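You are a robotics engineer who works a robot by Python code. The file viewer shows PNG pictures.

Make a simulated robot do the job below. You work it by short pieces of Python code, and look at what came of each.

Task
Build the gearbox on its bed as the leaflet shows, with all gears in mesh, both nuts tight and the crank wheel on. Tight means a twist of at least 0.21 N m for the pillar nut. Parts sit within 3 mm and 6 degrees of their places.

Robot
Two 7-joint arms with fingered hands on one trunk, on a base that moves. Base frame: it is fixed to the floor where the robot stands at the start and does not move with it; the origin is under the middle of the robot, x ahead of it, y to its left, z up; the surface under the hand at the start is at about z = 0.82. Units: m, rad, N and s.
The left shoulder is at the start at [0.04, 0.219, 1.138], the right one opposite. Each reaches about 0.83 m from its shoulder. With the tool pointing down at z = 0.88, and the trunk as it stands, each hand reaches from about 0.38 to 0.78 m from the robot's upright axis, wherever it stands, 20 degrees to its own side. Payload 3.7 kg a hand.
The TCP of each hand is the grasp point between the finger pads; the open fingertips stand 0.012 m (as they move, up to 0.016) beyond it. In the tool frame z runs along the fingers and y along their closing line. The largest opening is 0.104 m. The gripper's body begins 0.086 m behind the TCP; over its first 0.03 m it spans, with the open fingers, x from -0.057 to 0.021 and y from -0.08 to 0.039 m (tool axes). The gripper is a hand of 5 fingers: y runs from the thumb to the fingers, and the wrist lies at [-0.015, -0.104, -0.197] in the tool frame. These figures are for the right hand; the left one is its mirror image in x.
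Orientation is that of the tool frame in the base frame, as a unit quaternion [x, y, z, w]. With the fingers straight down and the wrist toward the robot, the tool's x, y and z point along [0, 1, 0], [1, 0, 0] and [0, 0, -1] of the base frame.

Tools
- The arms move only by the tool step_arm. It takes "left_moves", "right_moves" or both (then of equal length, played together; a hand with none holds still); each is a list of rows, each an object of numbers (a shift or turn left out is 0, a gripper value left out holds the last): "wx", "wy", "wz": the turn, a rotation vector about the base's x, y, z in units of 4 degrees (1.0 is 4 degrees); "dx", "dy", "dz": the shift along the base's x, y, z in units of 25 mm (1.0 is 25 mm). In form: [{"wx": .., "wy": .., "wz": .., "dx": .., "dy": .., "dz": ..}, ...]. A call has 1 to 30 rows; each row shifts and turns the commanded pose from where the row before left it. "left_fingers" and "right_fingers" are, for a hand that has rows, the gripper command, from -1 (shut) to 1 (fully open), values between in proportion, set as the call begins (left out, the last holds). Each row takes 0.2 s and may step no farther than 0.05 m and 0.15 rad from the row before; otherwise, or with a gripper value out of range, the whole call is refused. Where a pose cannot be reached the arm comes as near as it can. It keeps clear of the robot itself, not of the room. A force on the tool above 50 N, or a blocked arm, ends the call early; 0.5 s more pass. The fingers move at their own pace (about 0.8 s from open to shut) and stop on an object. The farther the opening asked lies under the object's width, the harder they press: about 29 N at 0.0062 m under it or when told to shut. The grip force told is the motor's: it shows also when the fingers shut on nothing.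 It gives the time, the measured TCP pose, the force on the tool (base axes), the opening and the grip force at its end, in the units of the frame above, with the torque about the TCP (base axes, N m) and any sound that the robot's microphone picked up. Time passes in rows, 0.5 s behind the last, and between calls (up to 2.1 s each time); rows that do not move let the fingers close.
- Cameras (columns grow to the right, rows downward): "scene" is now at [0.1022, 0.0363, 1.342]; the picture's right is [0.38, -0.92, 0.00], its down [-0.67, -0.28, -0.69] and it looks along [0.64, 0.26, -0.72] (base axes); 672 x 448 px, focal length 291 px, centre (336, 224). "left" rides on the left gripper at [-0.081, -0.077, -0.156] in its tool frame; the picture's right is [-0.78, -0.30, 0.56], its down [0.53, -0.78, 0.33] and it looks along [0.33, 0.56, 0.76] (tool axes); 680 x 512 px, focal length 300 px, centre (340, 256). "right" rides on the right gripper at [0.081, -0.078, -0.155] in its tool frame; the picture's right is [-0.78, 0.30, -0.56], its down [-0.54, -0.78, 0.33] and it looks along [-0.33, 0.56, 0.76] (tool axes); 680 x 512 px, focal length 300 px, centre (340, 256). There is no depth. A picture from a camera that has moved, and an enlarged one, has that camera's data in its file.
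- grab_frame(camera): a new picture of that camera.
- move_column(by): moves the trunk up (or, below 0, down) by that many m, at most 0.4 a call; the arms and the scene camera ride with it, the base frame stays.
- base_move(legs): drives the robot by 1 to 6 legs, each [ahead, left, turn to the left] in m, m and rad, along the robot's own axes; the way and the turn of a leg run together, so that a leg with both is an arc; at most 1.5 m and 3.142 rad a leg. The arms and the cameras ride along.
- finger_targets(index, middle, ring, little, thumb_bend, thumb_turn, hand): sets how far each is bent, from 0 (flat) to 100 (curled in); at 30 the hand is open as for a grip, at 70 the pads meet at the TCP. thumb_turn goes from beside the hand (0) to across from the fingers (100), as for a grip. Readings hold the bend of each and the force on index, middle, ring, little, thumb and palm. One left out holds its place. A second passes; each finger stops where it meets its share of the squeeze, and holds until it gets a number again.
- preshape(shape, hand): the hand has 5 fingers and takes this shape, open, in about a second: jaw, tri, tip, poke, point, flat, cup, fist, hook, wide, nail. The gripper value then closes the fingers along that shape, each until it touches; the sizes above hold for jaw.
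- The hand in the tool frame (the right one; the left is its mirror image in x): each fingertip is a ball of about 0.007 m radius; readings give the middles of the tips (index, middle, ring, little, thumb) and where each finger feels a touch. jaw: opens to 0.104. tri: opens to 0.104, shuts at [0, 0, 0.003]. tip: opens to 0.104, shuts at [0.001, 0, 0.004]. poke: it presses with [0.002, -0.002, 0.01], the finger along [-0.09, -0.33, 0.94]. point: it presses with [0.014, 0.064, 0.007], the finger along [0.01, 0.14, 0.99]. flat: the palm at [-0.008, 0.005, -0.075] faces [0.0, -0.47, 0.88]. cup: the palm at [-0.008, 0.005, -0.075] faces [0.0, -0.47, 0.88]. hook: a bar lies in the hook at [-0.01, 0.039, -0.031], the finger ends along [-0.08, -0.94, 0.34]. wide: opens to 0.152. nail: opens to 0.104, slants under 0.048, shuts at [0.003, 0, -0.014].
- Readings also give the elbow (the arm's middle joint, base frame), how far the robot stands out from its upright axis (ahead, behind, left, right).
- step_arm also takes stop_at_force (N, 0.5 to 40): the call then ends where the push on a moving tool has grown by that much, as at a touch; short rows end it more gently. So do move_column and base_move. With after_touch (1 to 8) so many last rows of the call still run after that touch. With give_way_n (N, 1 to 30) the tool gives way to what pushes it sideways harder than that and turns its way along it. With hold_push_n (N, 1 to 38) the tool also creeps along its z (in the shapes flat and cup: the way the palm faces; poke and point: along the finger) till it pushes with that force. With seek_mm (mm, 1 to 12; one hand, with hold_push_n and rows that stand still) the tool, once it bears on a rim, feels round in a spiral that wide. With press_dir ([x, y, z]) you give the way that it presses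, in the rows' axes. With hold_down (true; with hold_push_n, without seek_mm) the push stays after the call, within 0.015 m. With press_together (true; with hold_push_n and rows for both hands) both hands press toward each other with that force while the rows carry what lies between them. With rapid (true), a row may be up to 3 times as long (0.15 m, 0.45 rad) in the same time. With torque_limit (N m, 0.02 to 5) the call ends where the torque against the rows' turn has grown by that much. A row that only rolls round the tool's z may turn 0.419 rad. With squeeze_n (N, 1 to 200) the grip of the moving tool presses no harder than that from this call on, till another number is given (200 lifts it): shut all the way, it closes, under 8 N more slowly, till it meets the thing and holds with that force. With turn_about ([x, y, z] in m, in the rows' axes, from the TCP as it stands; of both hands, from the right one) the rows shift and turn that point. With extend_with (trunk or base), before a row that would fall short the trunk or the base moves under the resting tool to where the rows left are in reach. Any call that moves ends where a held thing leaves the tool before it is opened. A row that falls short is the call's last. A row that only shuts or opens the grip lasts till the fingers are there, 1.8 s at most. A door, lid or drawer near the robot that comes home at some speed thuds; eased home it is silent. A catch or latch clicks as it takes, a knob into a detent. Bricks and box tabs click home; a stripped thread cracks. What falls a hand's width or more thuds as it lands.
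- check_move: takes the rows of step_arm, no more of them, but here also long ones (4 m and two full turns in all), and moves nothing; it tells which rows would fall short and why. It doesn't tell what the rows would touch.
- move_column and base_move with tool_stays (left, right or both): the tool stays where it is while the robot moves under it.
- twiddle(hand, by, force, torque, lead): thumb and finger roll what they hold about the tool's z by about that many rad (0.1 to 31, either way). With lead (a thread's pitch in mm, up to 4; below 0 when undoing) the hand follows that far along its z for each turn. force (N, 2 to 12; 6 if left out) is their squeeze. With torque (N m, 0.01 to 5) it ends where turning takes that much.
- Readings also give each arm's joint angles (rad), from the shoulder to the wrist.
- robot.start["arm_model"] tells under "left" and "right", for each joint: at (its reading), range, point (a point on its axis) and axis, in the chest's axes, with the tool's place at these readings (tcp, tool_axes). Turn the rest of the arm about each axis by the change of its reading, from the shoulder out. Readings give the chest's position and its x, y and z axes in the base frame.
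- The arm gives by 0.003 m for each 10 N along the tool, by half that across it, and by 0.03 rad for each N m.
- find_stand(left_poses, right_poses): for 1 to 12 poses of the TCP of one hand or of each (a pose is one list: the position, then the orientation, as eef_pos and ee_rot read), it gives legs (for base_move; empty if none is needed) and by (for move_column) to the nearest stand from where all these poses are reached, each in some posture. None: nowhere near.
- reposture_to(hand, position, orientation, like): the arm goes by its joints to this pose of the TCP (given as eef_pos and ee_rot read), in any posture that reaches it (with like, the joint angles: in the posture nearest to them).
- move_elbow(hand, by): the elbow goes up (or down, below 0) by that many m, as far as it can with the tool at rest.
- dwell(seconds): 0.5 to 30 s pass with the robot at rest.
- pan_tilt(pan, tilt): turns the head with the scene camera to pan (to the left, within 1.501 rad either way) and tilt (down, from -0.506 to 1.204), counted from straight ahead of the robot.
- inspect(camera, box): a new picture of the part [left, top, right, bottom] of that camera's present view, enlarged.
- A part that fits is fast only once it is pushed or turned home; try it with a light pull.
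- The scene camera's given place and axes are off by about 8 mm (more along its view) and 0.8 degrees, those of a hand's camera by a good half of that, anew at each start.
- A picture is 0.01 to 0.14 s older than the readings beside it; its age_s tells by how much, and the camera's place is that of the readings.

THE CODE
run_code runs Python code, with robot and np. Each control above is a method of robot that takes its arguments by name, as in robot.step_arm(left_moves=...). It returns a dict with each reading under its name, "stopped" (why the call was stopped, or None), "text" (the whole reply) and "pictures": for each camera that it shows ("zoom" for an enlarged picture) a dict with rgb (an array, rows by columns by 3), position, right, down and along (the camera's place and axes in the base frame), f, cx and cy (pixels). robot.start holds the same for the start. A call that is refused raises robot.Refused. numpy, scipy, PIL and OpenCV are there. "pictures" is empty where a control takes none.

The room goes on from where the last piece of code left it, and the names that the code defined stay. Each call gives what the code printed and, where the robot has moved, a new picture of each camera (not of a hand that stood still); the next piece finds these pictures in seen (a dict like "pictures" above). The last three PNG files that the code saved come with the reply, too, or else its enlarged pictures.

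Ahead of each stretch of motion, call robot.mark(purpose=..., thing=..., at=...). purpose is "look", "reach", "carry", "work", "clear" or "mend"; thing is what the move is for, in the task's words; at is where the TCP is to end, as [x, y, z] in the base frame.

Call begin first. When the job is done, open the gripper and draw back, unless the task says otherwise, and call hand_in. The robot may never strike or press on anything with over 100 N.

Request:
begin()

```text
The code runs in /workdir/runs/start0.
clock: 0.0
left_eef_pos: [0.3121, 0.4313, 1.0755]
left_ee_rot: [0.707, 0.707, 0.0, 0.0]
left_contact_force: [0.3, 0.1, 0.0]
left_ft_torque: [-0.04, 0.02, 0.03]
left_finger_gap: 0.1038
left_grasp_force: 0.1
left_shape: jaw
left_bend: [30.0, 30.0, 30.0, 30.0, 30.0, 97.0]
left_finger forces: [0.1, 0.1, 0.0, 0.0, 0.1, 0.1]
left_fingertips: [[-0.0069, 0.0591, 0.0034], [0.0107, 0.0589, 0.0032], [0.0282, 0.0607, 0.0], [0.0431, 0.0568, -0.0188], [0.0002, -0.0593, 0.0021]]
left_joint angles: [-0.323, 1.265, 1.131, 2.208, 1.515, -1.785, 0.363]
left_elbow: [0.0258, 0.5264, 1.0605]
right_eef_pos: [0.4255, 0.0057, 1.1045]
right_ee_rot: [0.707, 0.707, -0.001, -0.001]
right_contact_force: [0.3, 0.6, 0.1]
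right_ft_torque: [0.01, 0.03, -0.02]
right_finger_gap: 0.1036
right_grasp_force: 0.0
right_shape: jaw
right_bend: [30.0, 30.0, 30.0, 30.0, 30.0, 97.0]
right_finger forces: [0.1, 0.0, 0.0, 0.0, 0.0, 0.0]
right_fingertips: [[0.0056, 0.0574, 0.0026], [-0.0116, 0.0586, 0.0041], [-0.029, 0.0594, 0.0002], [-0.0423, 0.0571, -0.0194], [-0.0004, -0.0591, 0.0014]]
right_joint angles: [1.669, 0.236, -1.107, 1.911, 1.129, -2.009, 1.449]
right_elbow: [0.3497, -0.2764, 1.1758]
trunk travel left (down, up): [-0.375, 0.096]
robot x, y, heading: [0.0019, 0.0043, -0.002]
stands out: [0.502, 0.36, 0.595, 0.339]
chest position: [0.0023, 0.0024, 1.1364]
chest axes: [[1.0, 0.0, -0.001], [0.0, 1.0, -0.002], [0.001, 0.002, 1.0]]
head pan, tilt: [0.393, 0.806]
at 0 s; pictures: scene, right, left
```

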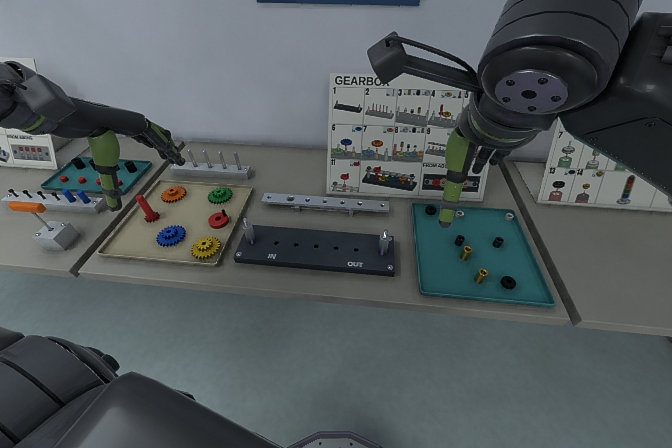

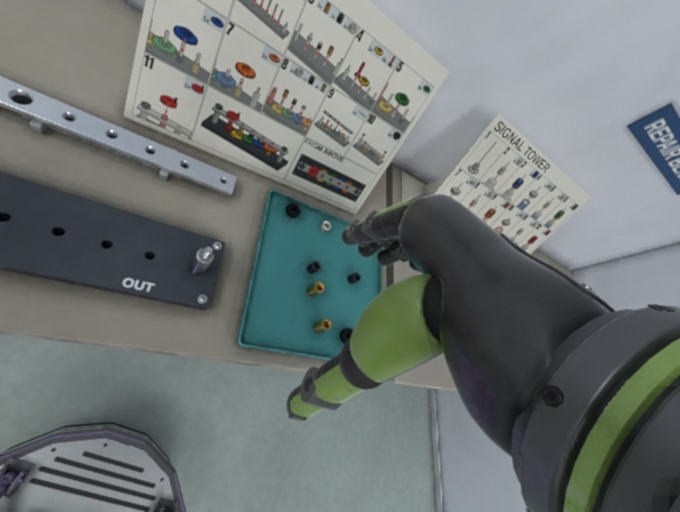

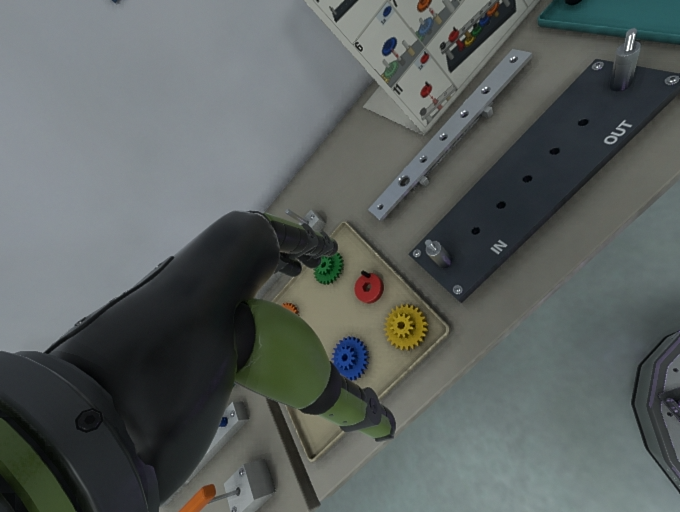

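```python
import numpy as np, json
from PIL import Image
print(robot.start.keys())
print(robot.start['text'])
print(json.dumps(robot.start['arm_model'], default=lambda o: np.asarray(o).tolist()))
for k,v in robot.start['pictures'].items():
    print(k,{kk:(vv if kk!='rgb' else vv.shape) for kk,vv in v.items()})
r=robot.inspect(camera='scene', box=[320,65,500,205])
print(r['pictures']['zoom']['rgb'].shape)
r=robot.inspect(camera='right', box=[120,0,450,215])
```

```text
dict_keys(['stopped', 'text', 'clock', 'left_eef_pos', 'left_ee_rot', 'left_contact_force', 'left_ft_torque', 'left_finger_gap', 'left_grasp_force', 'left_shape', 'left_bend', 'left_finger forces', 'left_fingertips', 'left_joint angles', 'left_elbow', 'right_eef_pos', 'right_ee_rot', 'right_contact_force', 'right_ft_torque', 'right_finger_gap', 'right_grasp_force', 'right_shape', 'right_bend', 'right_finger forces', 'right_fingertips', 'right_joint angles', 'right_elbow', 'trunk travel left (down, up)', 'robot x, y, heading', 'stands out', 'chest position', 'chest axes', 'head pan, tilt', 'pictures', 'arm_model'])
clock: 0.0
left_eef_pos: [0.3121, 0.4313, 1.0755]
left_ee_rot: [0.707, 0.707, 0.0, 0.0]
left_contact_force: [0.3, 0.1, 0.0]
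left_ft_torque: [-0.04, 0.02, 0.03]
left_finger_gap: 0.1038
left_grasp_force: 0.1
left_shape: jaw
left_bend: [30.0, 30.0, 30.0, 30.0, 30.0, 97.0]
left_finger forces: [0.1, 0.1, 0.0, 0.0, 0.1, 0.1]
left_fingertips: [[-0.0069, 0.0591, 0.0034], [0.0107, 0.0589, 0.0032], [0.0282, 0.0607, 0.0], [0.0431, 0.0568, -0.0188], [0.0002, -0.0593, 0.0021]]
left_joint angles: [-0.323, 1.265, 1.131, 2.208, 1.515, -1.785, 0.363]
left_elbow: [0.0258, 0.5264, 1.0605]
right_eef_pos: [0.4255, 0.0057, 1.1045]
right_ee_rot: [0.707, 0.707, -0.001, -0.001]
right_contact_force: [0.3, 0.6, 0.1]
right_ft_torque: [0.01, 0.03, -0.02]
right_finger_gap: 0.1036
right_grasp_force: 0.0
right_shape: jaw
right_bend: [30.0, 30.0, 30.0, 30.0, 30.0, 97.0]
right_finger forces: [0.1, 0.0, 0.0, 0.0, 0.0, 0.0]
right_fingertips: [[0.0056, 0.0574, 0.0026], [-0.0116, 0.0586, 0.0041], [-0.029, 0.0594, 0.0002], [-0.0423, 0.0571, -0.0194], [-0.0004, -0.0591, 0.0014]]
right_joint angles: [1.669, 0.236, -1.107, 1.911, 1.129, -2.009, 1.449]
right_elbow: [0.3497, -0.2764, 1.1758]
trunk travel left (down, up): [-0.375, 0.096]
robot x, y, heading: [0.0019, 0.0043, -0.002]
stands out: [0.502, 0.36, 0.595, 0.339]
chest position: [0.0023, 0.0024, 1.1364]
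chest axes: [[1.0, 0.0, -0.001], [0.0, 1.0, -0.002], [0.001, 0.002, 1.0]]
head pan, tilt: [0.393, 0.806]
{"left": {"at": [-0.32254, 1.26589, 1.1315, 2.20767, 1.51495, -1.78477, 0.36233], "range": [[-1.15192, 2.96706], [-0.40143, 2.56563], [-2.56563, 2.56563], [0.03491, 2.51327], [-2.86234, 2.86234], [-2.00713, 2.00713], [-3.00197, 3.00197]], "point": [[0.0389, 0.1484, 0.0009], [0.0389, 0.2169, 0.0011], [0.0298, 0.3077, -0.0259], [0.0223, 0.525, -0.075], [0.0851, 0.5108, -0.004], [0.2045, 0.4411, 0.1392], [0.2377, 0.4412, 0.0953]], "axis": [[0.0, -1.0, -0.002], [0.9487, 0.0006, -0.3161], [0.0949, -0.9544, 0.283], [0.7305, -0.1264, -0.6712], [-0.6002, 0.3502, -0.7191], [-0.2847, -0.9337, -0.2171], [-0.6029, -0.0017, 0.7978]], "slides": [false, false, false, false, false, false, false], "tcp": [0.3092, 0.4266, -0.058], "tool_axes": [[0.0021, 1.0, 0.0037], [1.0, -0.0021, 0.0014], [0.0014, 0.0037, -1.0]]}, "right": {"at": [1.66906, 0.23597, -1.10724, 1.91061, 1.12975, -2.00975, 1.44827], "range": [[-1.15192, 2.96706], [-0.40143, 2.56563], [-2.56563, 2.56563], [0.03491, 2.51327], [-2.86234, 2.86234], [-2.00713, 2.00713], [-3.00197, 3.00197]], "point": [[0.0389, -0.1529, 0.0003], [0.0389, -0.2214, 0.0002], [0.1309, -0.2437, 0.0093], [0.349, -0.2783, 0.0399], [0.3526, -0.1928, 0.0832], [0.3192, -0.0142, 0.1645], [0.3523, -0.0141, 0.1206]], "axis": [[0.0, -1.0, -0.002], [0.099, 0.002, -0.9951], [0.9675, -0.234, 0.0958], [-0.1926, -0.4365, 0.8788], [-0.1681, 0.8971, 0.4087], [0.792, -0.124, 0.5978], [0.6027, 0.0028, -0.798]], "slides": [false, false, false, false, false, false, false], "tcp": [0.4238, 0.0015, -0.0326], "tool_axes": [[-0.0003, 1.0, 0.0033], [1.0, 0.0002, 0.0011], [0.0011, 0.0033, -1.0]]}}
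scene {'position': array([0.1022, 0.0363, 1.342 ]), 'right': array([ 0.3833, -0.9236,  0.0014]), 'down': array([-0.6672, -0.278 , -0.691 ]), 'along': array([ 0.6387,  0.2639, -0.7228]), 'f': 291.4, 'cx': 336.0, 'cy': 224.0, 'age_s': 0.045, 'rgb': (448, 672, 3)}
right {'position': array([0.3473, 0.0882, 1.2593]), 'right': array([ 0.2966, -0.7755,  0.5573]), 'down': array([-0.7768, -0.5354, -0.3316]), 'along': array([ 0.5555, -0.3346, -0.7612]), 'f': 299.5, 'cx': 340.0, 'cy': 256.0, 'age_s': 0.031, 'rgb': (512, 680, 3)}
left {'position': array([0.2351, 0.351 , 1.2327]), 'right': array([-0.2984, -0.7754, -0.5566]), 'down': array([-0.7762,  0.5364, -0.3312]), 'along': array([ 0.5553,  0.3332, -0.7619]), 'f': 299.5, 'cx': 340.0, 'cy': 256.0, 'age_s': 0.035, 'rgb': (512, 680, 3)}
(448, 672, 3)
at 0 s; pictures: 002_zoom.png, 003_zoom.png
```

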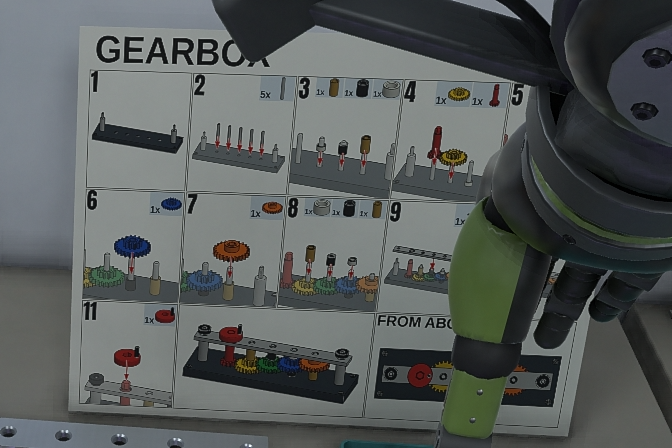

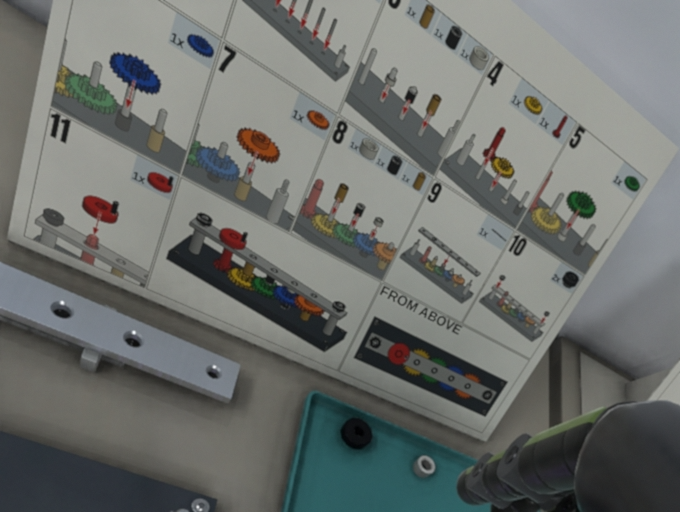

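```python
import cv2
def Z(cam, box, name=None):
    r=robot.inspect(camera=cam, box=[int(b) for b in box])
    p=r['pictures']['zoom']
    if name: Image.fromarray(p['rgb']).save(name)
    return p
a=Z('scene',[330,82,414,138]); b=Z('scene',[390,82,474,138]); c=Z('scene',[330,118,414,174])
Image.fromarray(np.vstack([np.hstack([a['rgb'],b['rgb']]),np.hstack([c['rgb'],Z('scene',[390,118,474,174])['rgb']])])).save('a.png')
a=Z('scene',[330,148,414,204]);b=Z('scene',[405,148,489,204])
Image.fromarray(np.hstack([a['rgb'],b['rgb']])).save('b.png')
```

```text
at 0 s; pictures: a.png, b.png
```

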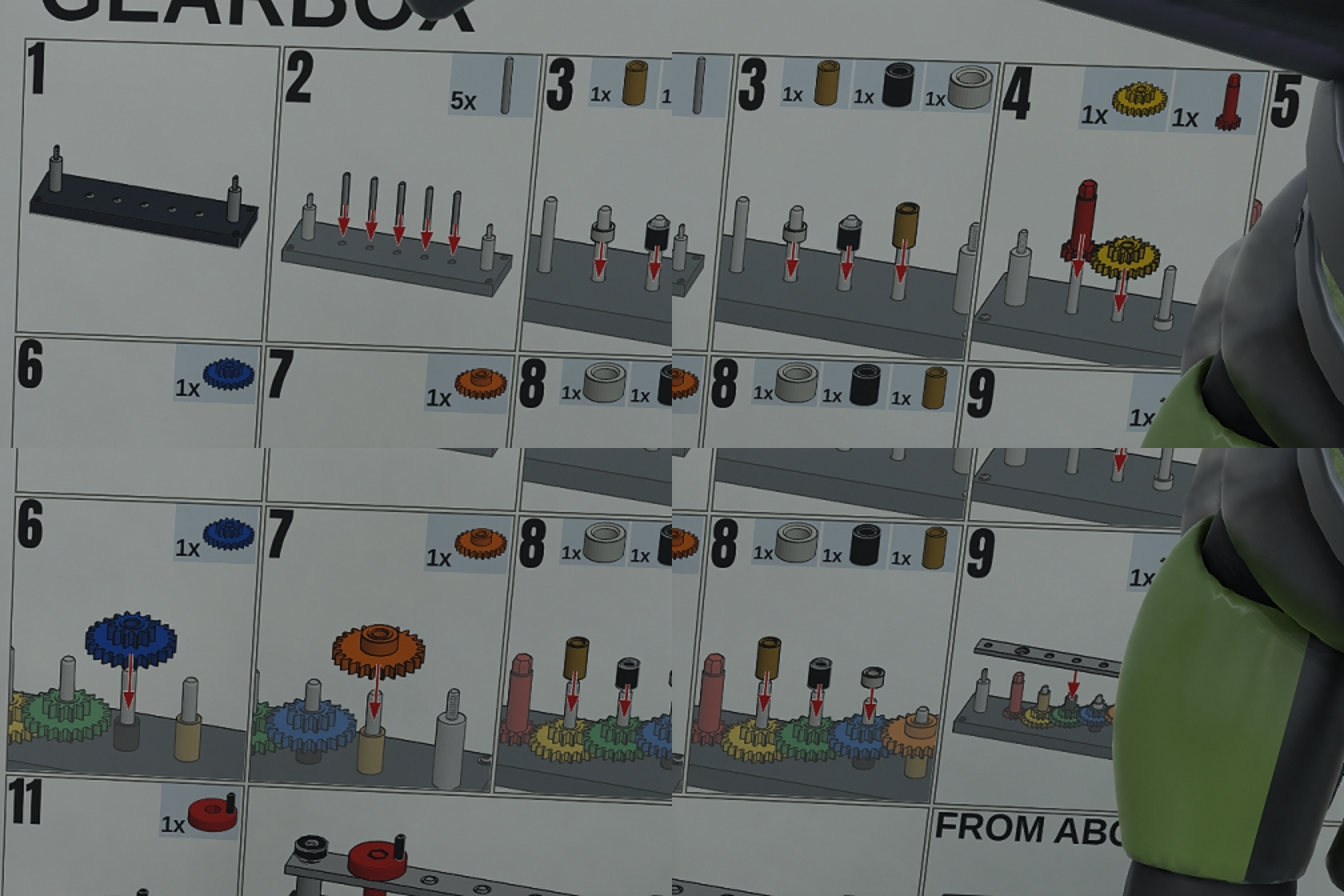

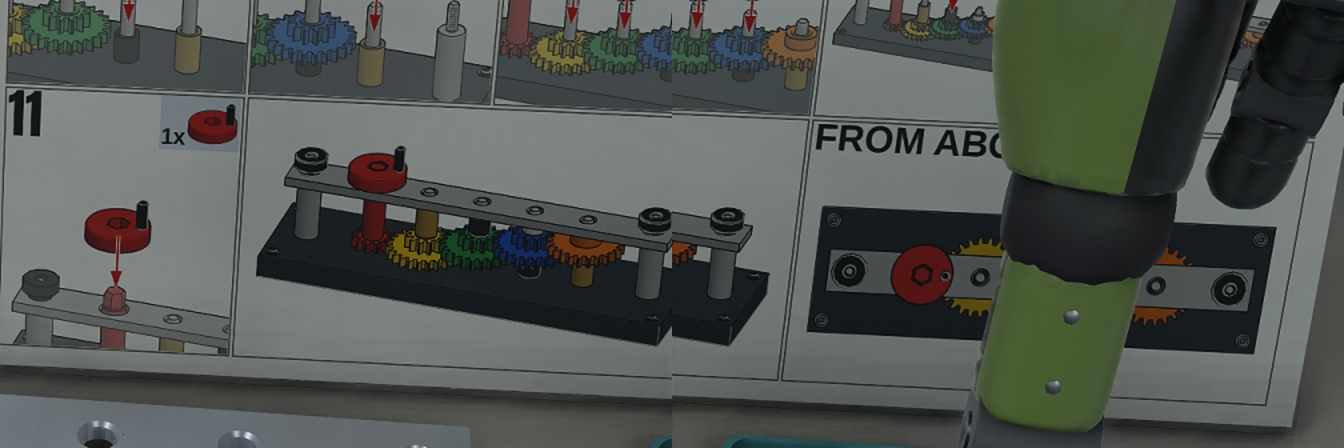

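```python
def grid(ims, n, name):
    h=max(i.shape[0] for i in ims); w=max(i.shape[1] for i in ims)
    rows=(len(ims)+n-1)//n
    out=np.zeros((rows*h,n*w,3),np.uint8)
    for k,i in enumerate(ims):
        out[(k//n)*h:(k//n)*h+i.shape[0],(k%n)*w:(k%n)*w+i.shape[1]]=i
    Image.fromarray(out).save(name)
grid([Z('right',[330,35,443,120])['rgb'],Z('right',[305,85,418,170])['rgb'],Z('right',[275,125,388,210])['rgb'],Z('right',[190,85,303,170])['rgb']],2,'a.png')
grid([Z('scene',[230,185,342,260])['rgb'],Z('scene',[300,190,412,265])['rgb'],Z('scene',[225,210,337,285])['rgb'],Z('scene',[300,215,412,290])['rgb']],2,'b.png')
grid([Z('scene',[150,135,262,210])['rgb'],Z('scene',[125,180,245,260])['rgb'],Z('scene',[412,195,524,270])['rgb'],Z('scene',[430,230,542,305])['rgb']],2,'c.png')
```

```text
at 0 s; pictures: a.png, b.png, c.png
```

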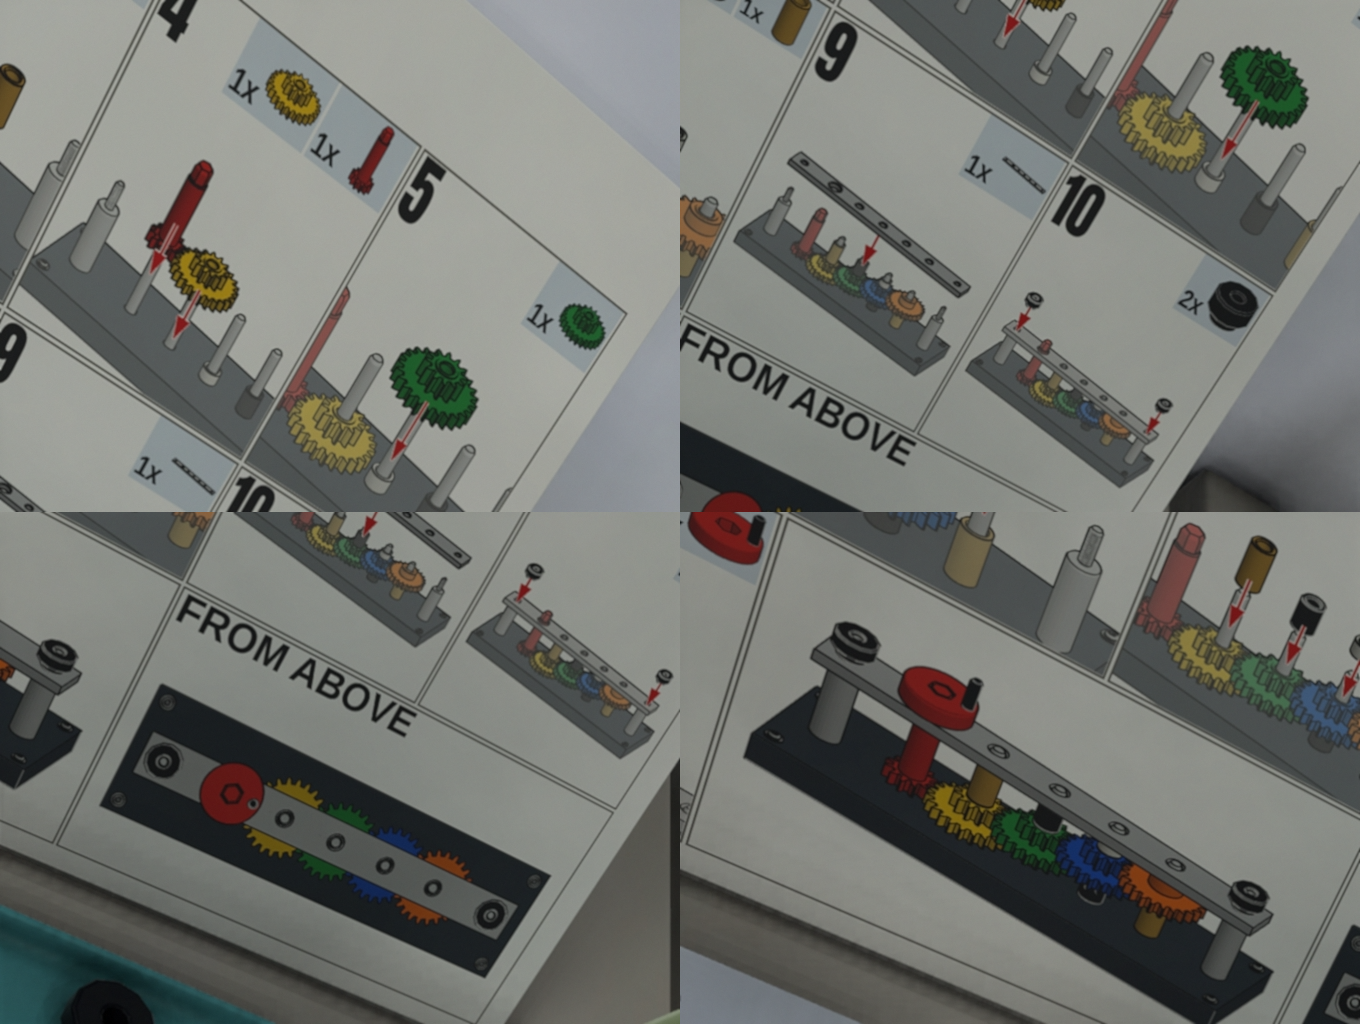

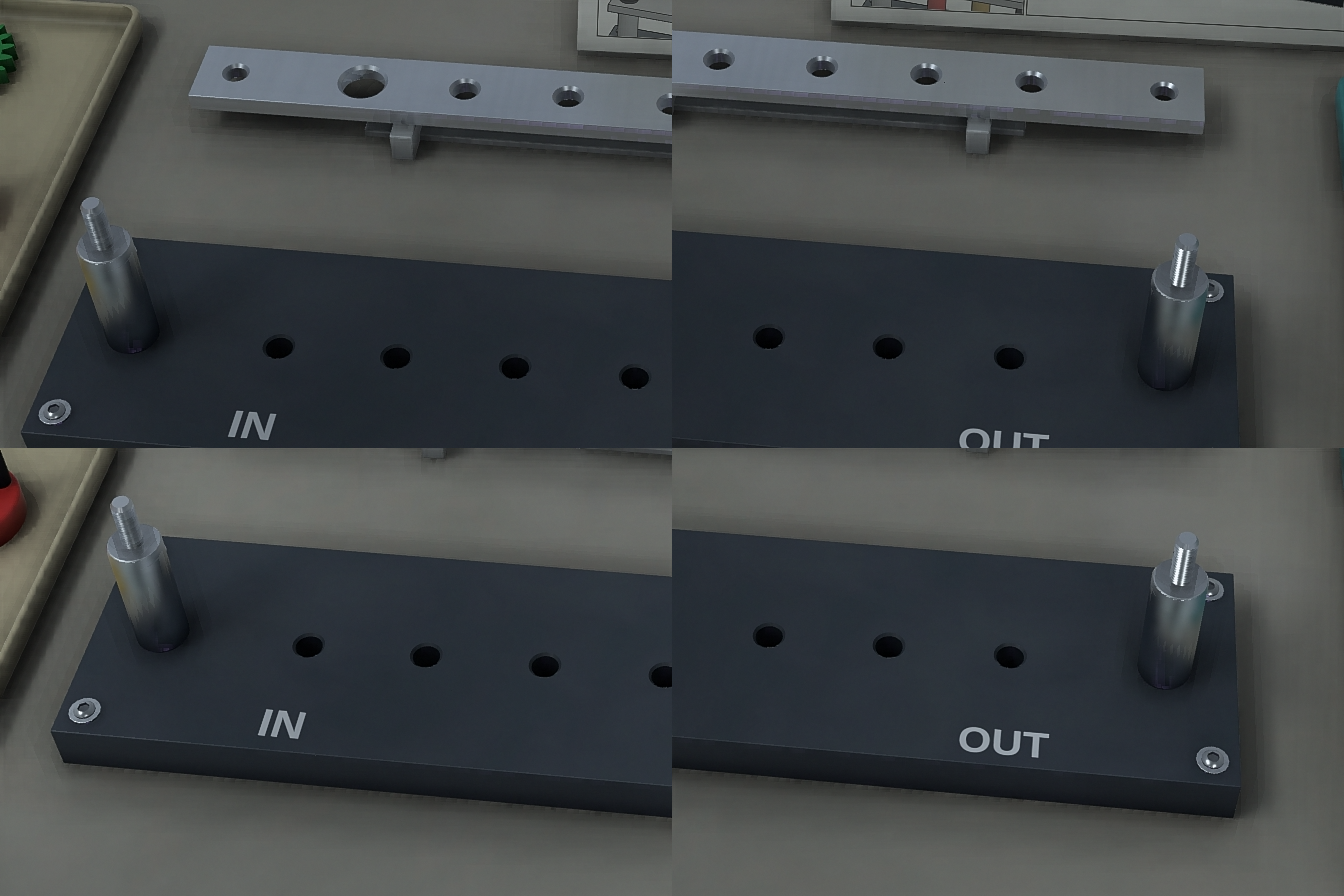

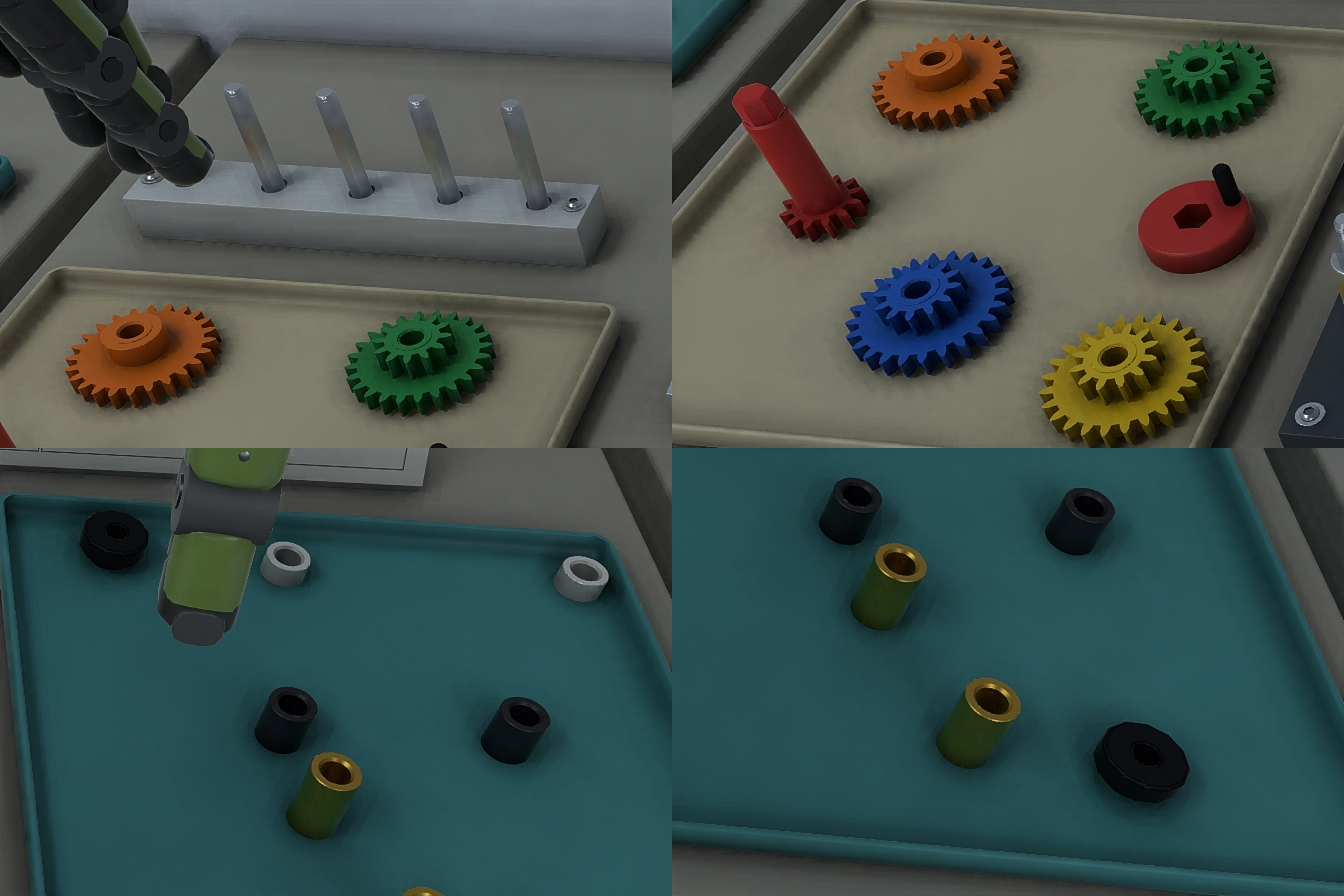

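```python
import time
t=time.time()
p=Z('scene',[230,185,342,260]); print(time.time()-t,{k:v for k,v in p.items() if k!='rgb'})
p=Z('left',[400,150,513,235]); print({k:v for k,v in p.items() if k!='rgb'})
p=Z('left',[400,150,510,260]); print(p['rgb'].shape,{k:v for k,v in p.items() if k!='rgb'})
import os; print(os.listdir('.'))
```

```text
0.3691737651824951 {'position': array([0.1022, 0.0363, 1.342 ]), 'right': array([ 0.3833, -0.9236,  0.0014]), 'down': array([-0.6672, -0.278 , -0.691 ]), 'along': array([ 0.6387,  0.2639, -0.7228]), 'f': 1740.9, 'cx': 634.7, 'cy': 233.0, 'age_s': 0.045}
{'position': array([0.2351, 0.351 , 1.2327]), 'right': array([-0.2984, -0.7754, -0.5566]), 'down': array([-0.7762,  0.5364, -0.3312]), 'along': array([ 0.5553,  0.3332, -0.7619]), 'f': 1802.1, 'cx': -361.1, 'cy': 638.1, 'age_s': 0.035}
(512, 680, 3) {'position': array([0.2351, 0.351 , 1.2327]), 'right': array([-0.2984, -0.7754, -0.5566]), 'down': array([-0.7762,  0.5364, -0.3312]), 'along': array([ 0.5553,  0.3332, -0.7619]), 'f': 1393.9, 'cx': -195.3, 'cy': 493.4, 'age_s': 0.035}
['now.json', '.link', '.new', 'a.png', '.mark', 'c.png', '.shown', 'printed.txt', 'pics', 'b.png']
at 0 s; pictures: 022_zoom.png, 023_zoom.png, 024_zoom.png
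```

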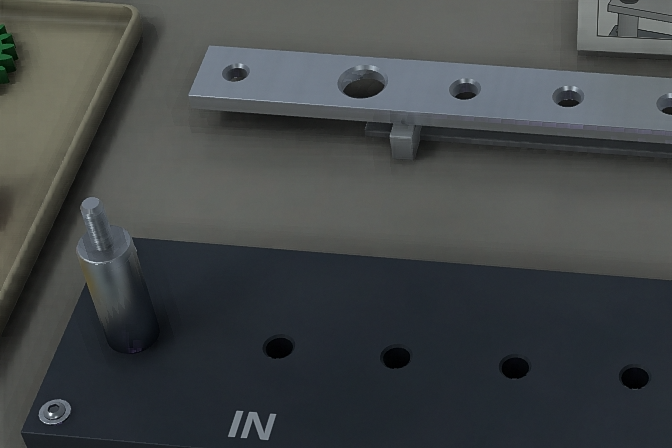

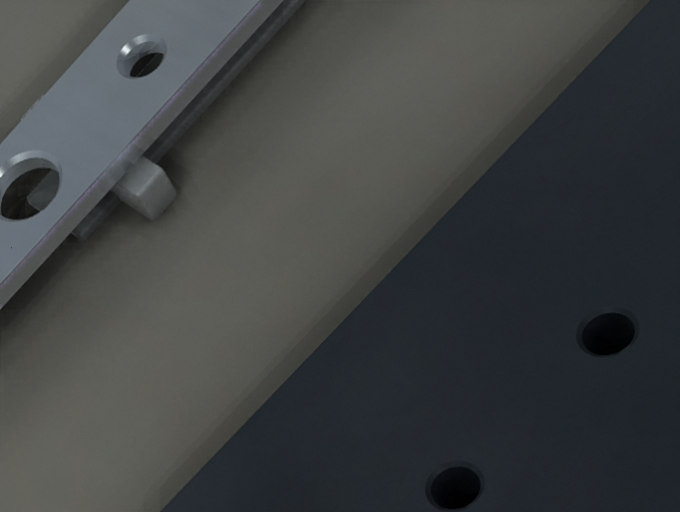

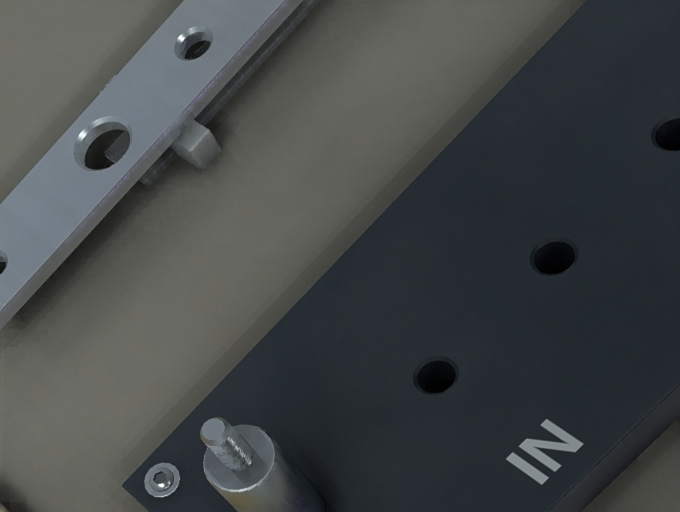

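```python
import pickle
from scipy.spatial.transform import Rotation as Rot
from scipy.optimize import least_squares
np.set_printoptions(precision=4,suppress=True,linewidth=160)
BASE={'scene':(672,448,291.4,336.,224.),'left':(680,512,299.5,340.,256.),'right':(680,512,299.5,340.,256.)}
S=6
def mosaic(cam, box=None):
    W,H,f0,cx0,cy0=BASE[cam]
    if box is None: box=[0,0,W,H]
    tw=W//6; th=H//6
    out=np.zeros((H*S,W*S,3),np.uint8)
    xs=list(range(box[0],max(box[2]-tw,box[0])+1,tw-4)); 
    if xs[-1]+tw<box[2]: xs.append(box[2]-tw)
    ys=list(range(box[1],max(box[3]-th,box[1])+1,th-4))
    if ys[-1]+th<box[3]: ys.append(box[3]-th)
    for x in xs:
        for y in ys:
            x=min(x,W-tw); y=min(y,H-th)
            p=Z(cam,[x,y,x+tw,y+th])
            k=f0*S/p['f']
            # continuous coords (pixel centre at +0.5): U = k*(u-cx)+S*cx0
            M=np.array([[k,0,S*cx0-k*p['cx']+0.5*k-0.5],[0,k,S*cy0-k*p['cy']+0.5*k-0.5]])
            w=cv2.warpAffine(p['rgb'],M,(W*S,H*S),flags=cv2.INTER_LINEAR)
            m=cv2.warpAffine(np.full(p['rgb'].shape[:2],255,np.uint8),M,(W*S,H*S),flags=cv2.INTER_LINEAR)==255
            out[m]=w[m]
    return dict(rgb=out,position=p['position'],right=p['right'],down=p['down'],along=p['along'],f=f0*S,cx=cx0*S,cy=cy0*S,cam=cam)
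V={}
V['s0']=mosaic('scene',[80,130,570,320])
V['l0']=mosaic('left',[260,0,680,470])
V['r0']=mosaic('right',[0,60,400,370])
def show(v,box,name,scale=1,gam=1.0,ticks=100,pts=None):
    x0,y0,x1,y1=[int(b) for b in box]
    x0=max(x0,0);y0=max(y0,0)
    im=v['rgb'][y0:y1,x0:x1].copy()
    if gam!=1: im=(255*(im/255.)**gam).astype(np.uint8)
    if scale!=1: im=cv2.resize(im,None,fx=scale,fy=scale,interpolation=cv2.INTER_CUBIC if scale>1 else cv2.INTER_AREA)
    im=np.ascontiguousarray(im)
    if ticks:
        for x in range((x0//ticks+1)*ticks,x1,ticks):
            cv2.line(im,(int((x-x0)*scale),0),(int((x-x0)*scale),8),(255,255,0),1); cv2.putText(im,str(x),(int((x-x0)*scale)-16,20),0,0.4,(255,255,0),1)
        for y in range((y0//ticks+1)*ticks,y1,ticks):
            cv2.line(im,(0,int((y-y0)*scale)),(8,int((y-y0)*scale)),(255,255,0),1); cv2.putText(im,str(y),(10,int((y-y0)*scale)+4),0,0.4,(255,255,0),1)
    if pts is not None:
        for q in pts:
            c=(int(round(((q[0]-x0)*scale-0.5)*16)),int(round(((q[1]-y0)*scale-0.5)*16)))
            cv2.circle(im,c,12,(255,0,255) if len(q)<3 else q[2],-1,cv2.LINE_AA,4)
    if name: Image.fromarray(im).save(name)
    return im
show(V['s0'],[1300,1100,2500,1700],'a.png',gam=0.7)
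show(V['l0'],[2150,100,4080,1900],'b.png',scale=0.7,gam=0.7)
show(V['r0'],[0,400,1500,1900],'c.png',scale=0.8,gam=0.7);
```

```text
at 0 s; pictures: a.png, b.png, c.png
```

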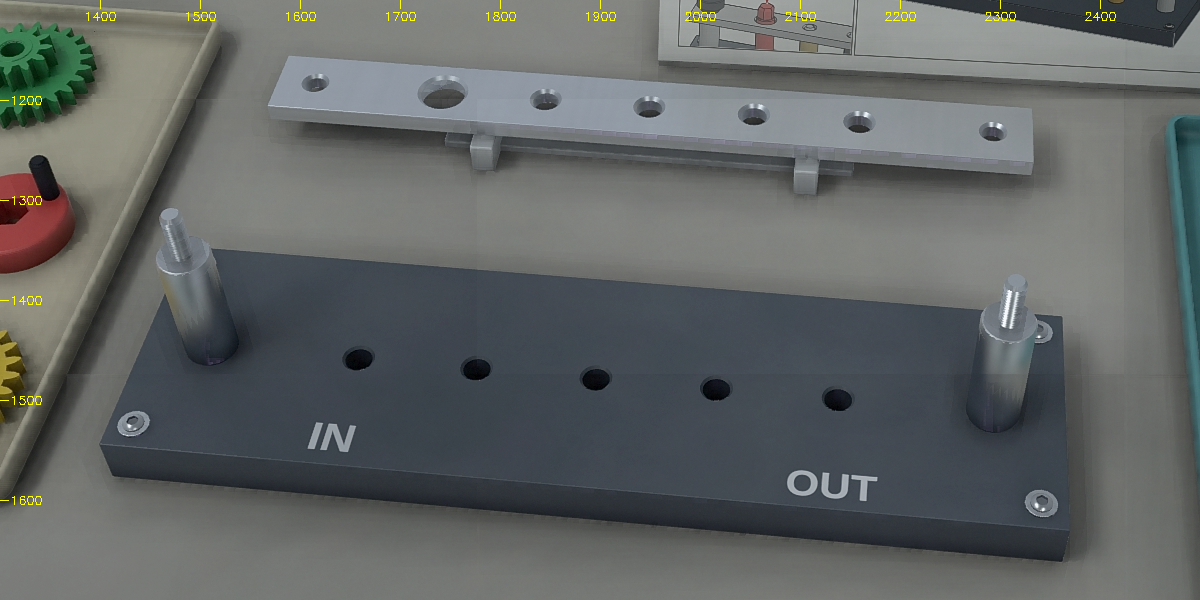

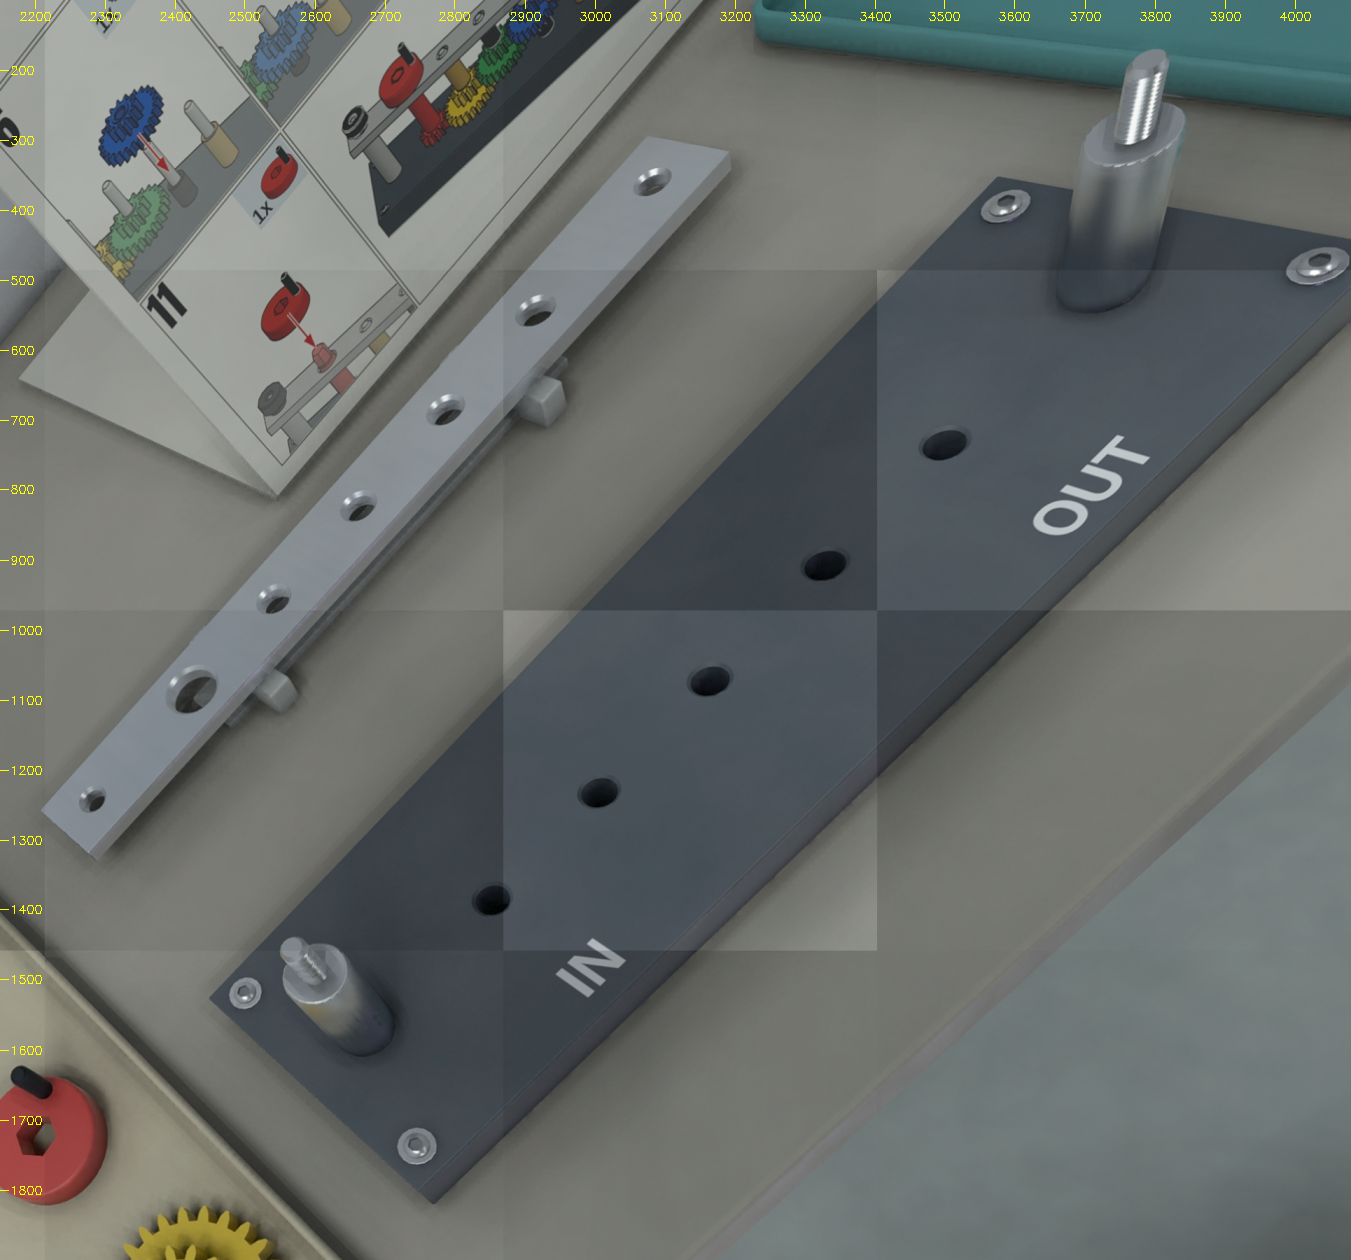

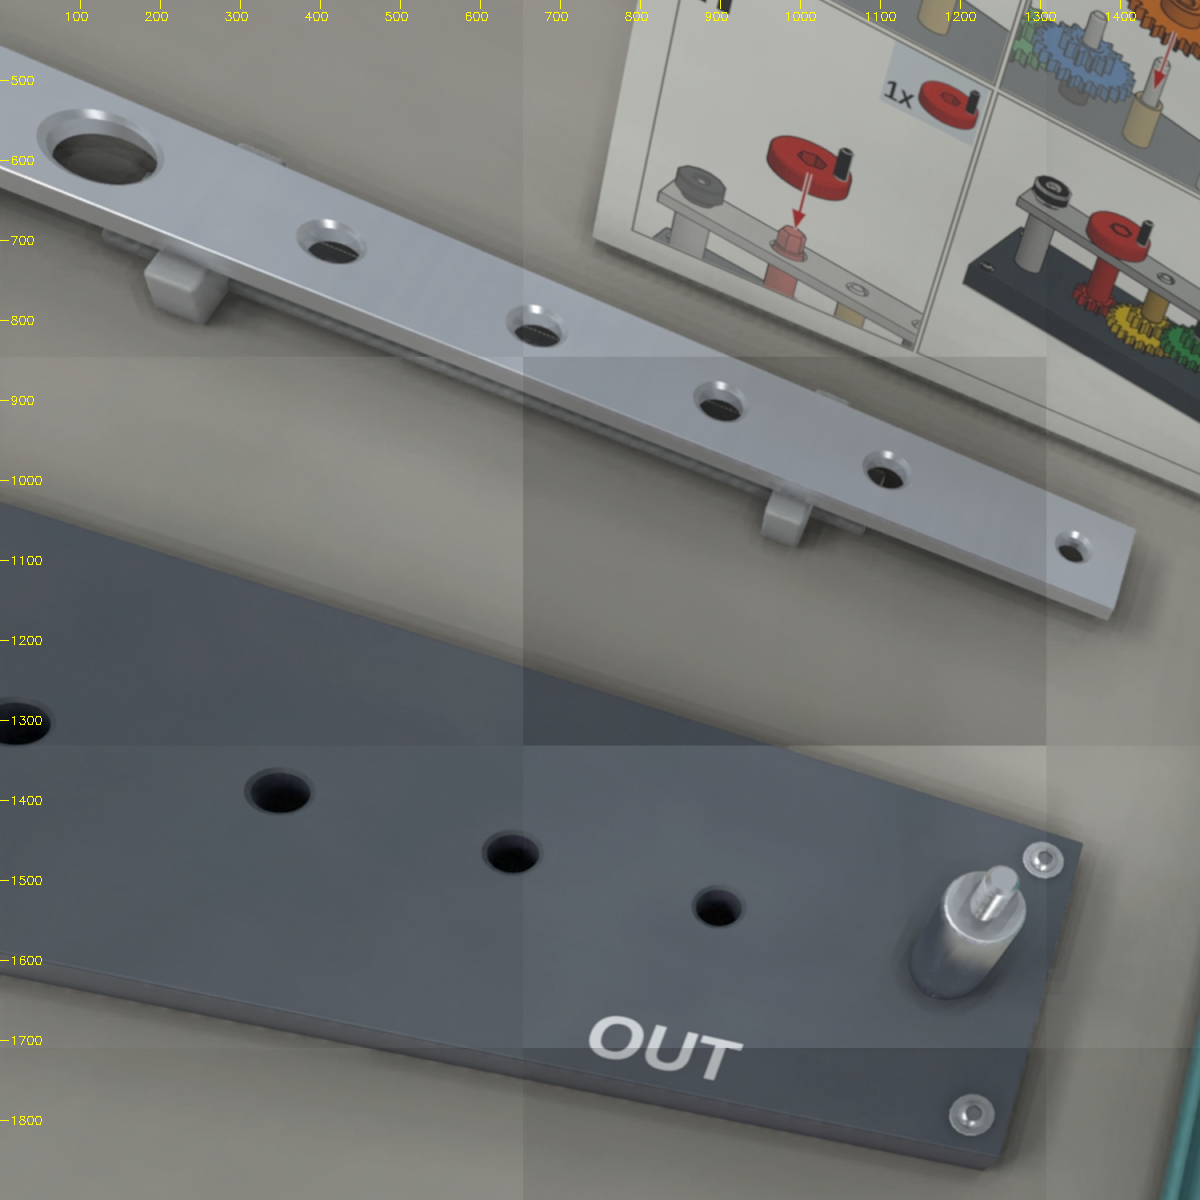

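```python
CAL={c:np.zeros(6) for c in BASE}   # rotvec, trans in camera frame
def campose(v,cal=None):
    cal=CAL if cal is None else cal
    R=np.stack([v['right'],v['down'],v['along']],1)
    U,_,Vt=np.linalg.svd(R); R=U@Vt
    c=cal[v['cam']]
    return R@Rot.from_rotvec(c[:3]).as_matrix(), np.array(v['position'])+R@c[3:6]
def proj(v,P,cal=None):
    R,t=campose(v,cal); q=(np.asarray(P,float)-t)@R
    return np.stack([v['cx']+v['f']*q[...,0]/q[...,2], v['cy']+v['f']*q[...,1]/q[...,2]],-1)
def ray(v,uv,cal=None):
    R,t=campose(v,cal); uv=np.asarray(uv,float)
    d=np.stack([(uv[...,0]-v['cx'])/v['f'],(uv[...,1]-v['cy'])/v['f'],np.ones(uv.shape[:-1])],-1)@R.T
    return t,d/np.linalg.norm(d,axis=-1,keepdims=True)
def onz(v,uv,z):
    t,d=ray(v,uv); return t+d*((z-t[2])/d[...,2])[...,None]
def tri(obs):
    A=np.zeros((3,3));b=np.zeros(3)
    for v,uv in obs:
        t,d=ray(V[v] if isinstance(v,str) else v,uv); M=np.eye(3)-np.outer(d,d); A+=M;b+=M@t
    return np.linalg.solve(A,b)
OBS={}
OBS['s0']=dict(h1=(1658.5,1458),h2=(1776,1468.5),h3=(1895.5,1478.5),h4=(2016,1489),h5=(2137,1499),sfl=(1433,1522),sfr=(2341,1602),b0=(1615,1182),b1=(1742,1191),b2=(1845,1199),b3=(1949,1206),b4=(2053,1214),b5=(2159,1221),b6=(2292,1231),tL=(1469,1314),tR=(2316,1381))
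OBS['l0']=dict(h1=(2851.4,1384.3),h2=(3005.7,1231.4),h3=(3164.3,1071.4),h4=(3328.6,905.7),h5=(3500,732.9),sfl=(2744,1737),sbr=(3585.7,392.9),sfr=(4032.9,478.6),b0=(2281.4,1241.4),b1=(2424.3,1084.3),b2=(2541.4,955.7),b3=(2661.4,821.4),b4=(2785.7,684.3),b5=(2914.3,542.9),b6=(3081.4,358.6),tL=(2568.6,1457),tR=(3791.4,185.7))
OBS['r0']=dict(h3=(348.8,1387.5),h4=(640,1465),h5=(897.5,1532.5),sbr=(1303.8,1473.8),sfr=(1213.8,1792.5),b1=(125,582.5),b2=(413.8,701.3),b3=(670,806.3),b4=(900,901.3),b5=(1107.5,986.3),b6=(1341.3,1082.5),tR=(1252.5,1500))
def bundle0(OBS):
    names=sorted({n for o in OBS.values() for n in o}); names=[n for n in names if sum(n in o for o in OBS.values())>1]
    P0=np.array([tri([(v,o[n]) for v,o in OBS.items() if n in o]) for n in names])
    cams=list(BASE)
    sig={'scene':np.r_[[0.008]*3,0.005,0.005,0.008],'left':np.r_[[0.005]*3,0.003,0.003,0.004],'right':np.r_[[0.005]*3,0.003,0.003,0.004]}
    def res(x):
        cal={c:x[6*i:6*i+6] for i,c in enumerate(cams)}; P=dict(zip(names,x[18:].reshape(-1,3)))
        r=[cal[c]/sig[c] for c in cams]
        for v,o in OBS.items():
            ns=[n for n in o if n in P]
            r.append((proj(V[v],np.array([P[n] for n in ns]),cal)-np.array([o[n] for n in ns])).ravel()/0.7)
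        hz=np.array([P[n][2] for n in ['h1','h2','h3','h4','h5']]); r.append((hz-hz.mean())/0.0002)
        hz=np.array([P[n][2] for n in names if n[0]=='b']); r.append((hz-hz.mean())/0.0002)
        hz=np.array([P[n][2] for n in names if n in('sfl','sfr','sbr','sbl')]); r.append((hz-hz.mean())/0.0002)
        return np.concatenate(r)
    s=least_squares(res,np.r_[np.zeros(18),P0.ravel()],x_scale=0.001)
    print('rms',np.sqrt(np.mean(s.fun[18:]**2)))
    return {c:s.x[6*i:6*i+6] for i,c in enumerate(cams)},dict(zip(names,s.x[18:].reshape(-1,3)))
cal,P=bundle0(OBS); CAL.update(cal)
for k in cal: print(k,cal[k])
for k in P: print(k,P[k])
d=P['h5']-P['h1']; print(np.linalg.norm(d)/4, np.degrees(np.arctan2(d[1],d[0])), np.linalg.norm(P['tL']-P['tR']))
```

```text
rms 0.42804466921373685
scene [-0.0026 -0.0012  0.0022 -0.0023  0.0035 -0.0085]
left [ 0.0016  0.0014 -0.004  -0.0004 -0.0027  0.0027]
right [ 0.0003  0.0004 -0.0012 -0.0007  0.0005 -0.0015]
b0 [0.5628 0.4208 0.8382]
b1 [0.5785 0.366  0.8383]
b2 [0.5913 0.3224 0.8382]
b3 [0.6043 0.2788 0.8383]
b4 [0.617  0.2352 0.8382]
b5 [0.6298 0.1917 0.8382]
b6 [0.6457 0.137  0.8382]
h1 [0.4355 0.3245 0.8348]
h2 [0.4478 0.2806 0.8349]
h3 [0.4606 0.2369 0.835 ]
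h4 [0.4734 0.1931 0.8348]
h5 [0.4862 0.1494 0.8349]
sbr [0.5456 0.0894 0.836 ]
sfl [0.3762 0.3843 0.8361]
sfr [0.4686 0.0671 0.836 ]
tL [0.4184 0.3789 0.9069]
tR [0.502  0.0945 0.9066]
0.04555560846315504 -73.86513268245906 0.29642835575346277
at 0 s; pictures: none, as the robot has not moved
```

```python
show(V['s0'],[560,800,1560,1650],'a.png',gam=0.7,scale=1.3)
show(V['l0'],[1560,1150,2800,2300],'b.png',gam=0.7)
a=show(V['s0'],[2440,1170,3400,1880],None,gam=0.6); b=show(V['r0'],[1400,1100,2350,2200],None,gam=0.6)
grid([a,b],2,'c.png')
```

```text
at 0 s; pictures: a.png, b.png, c.png
```

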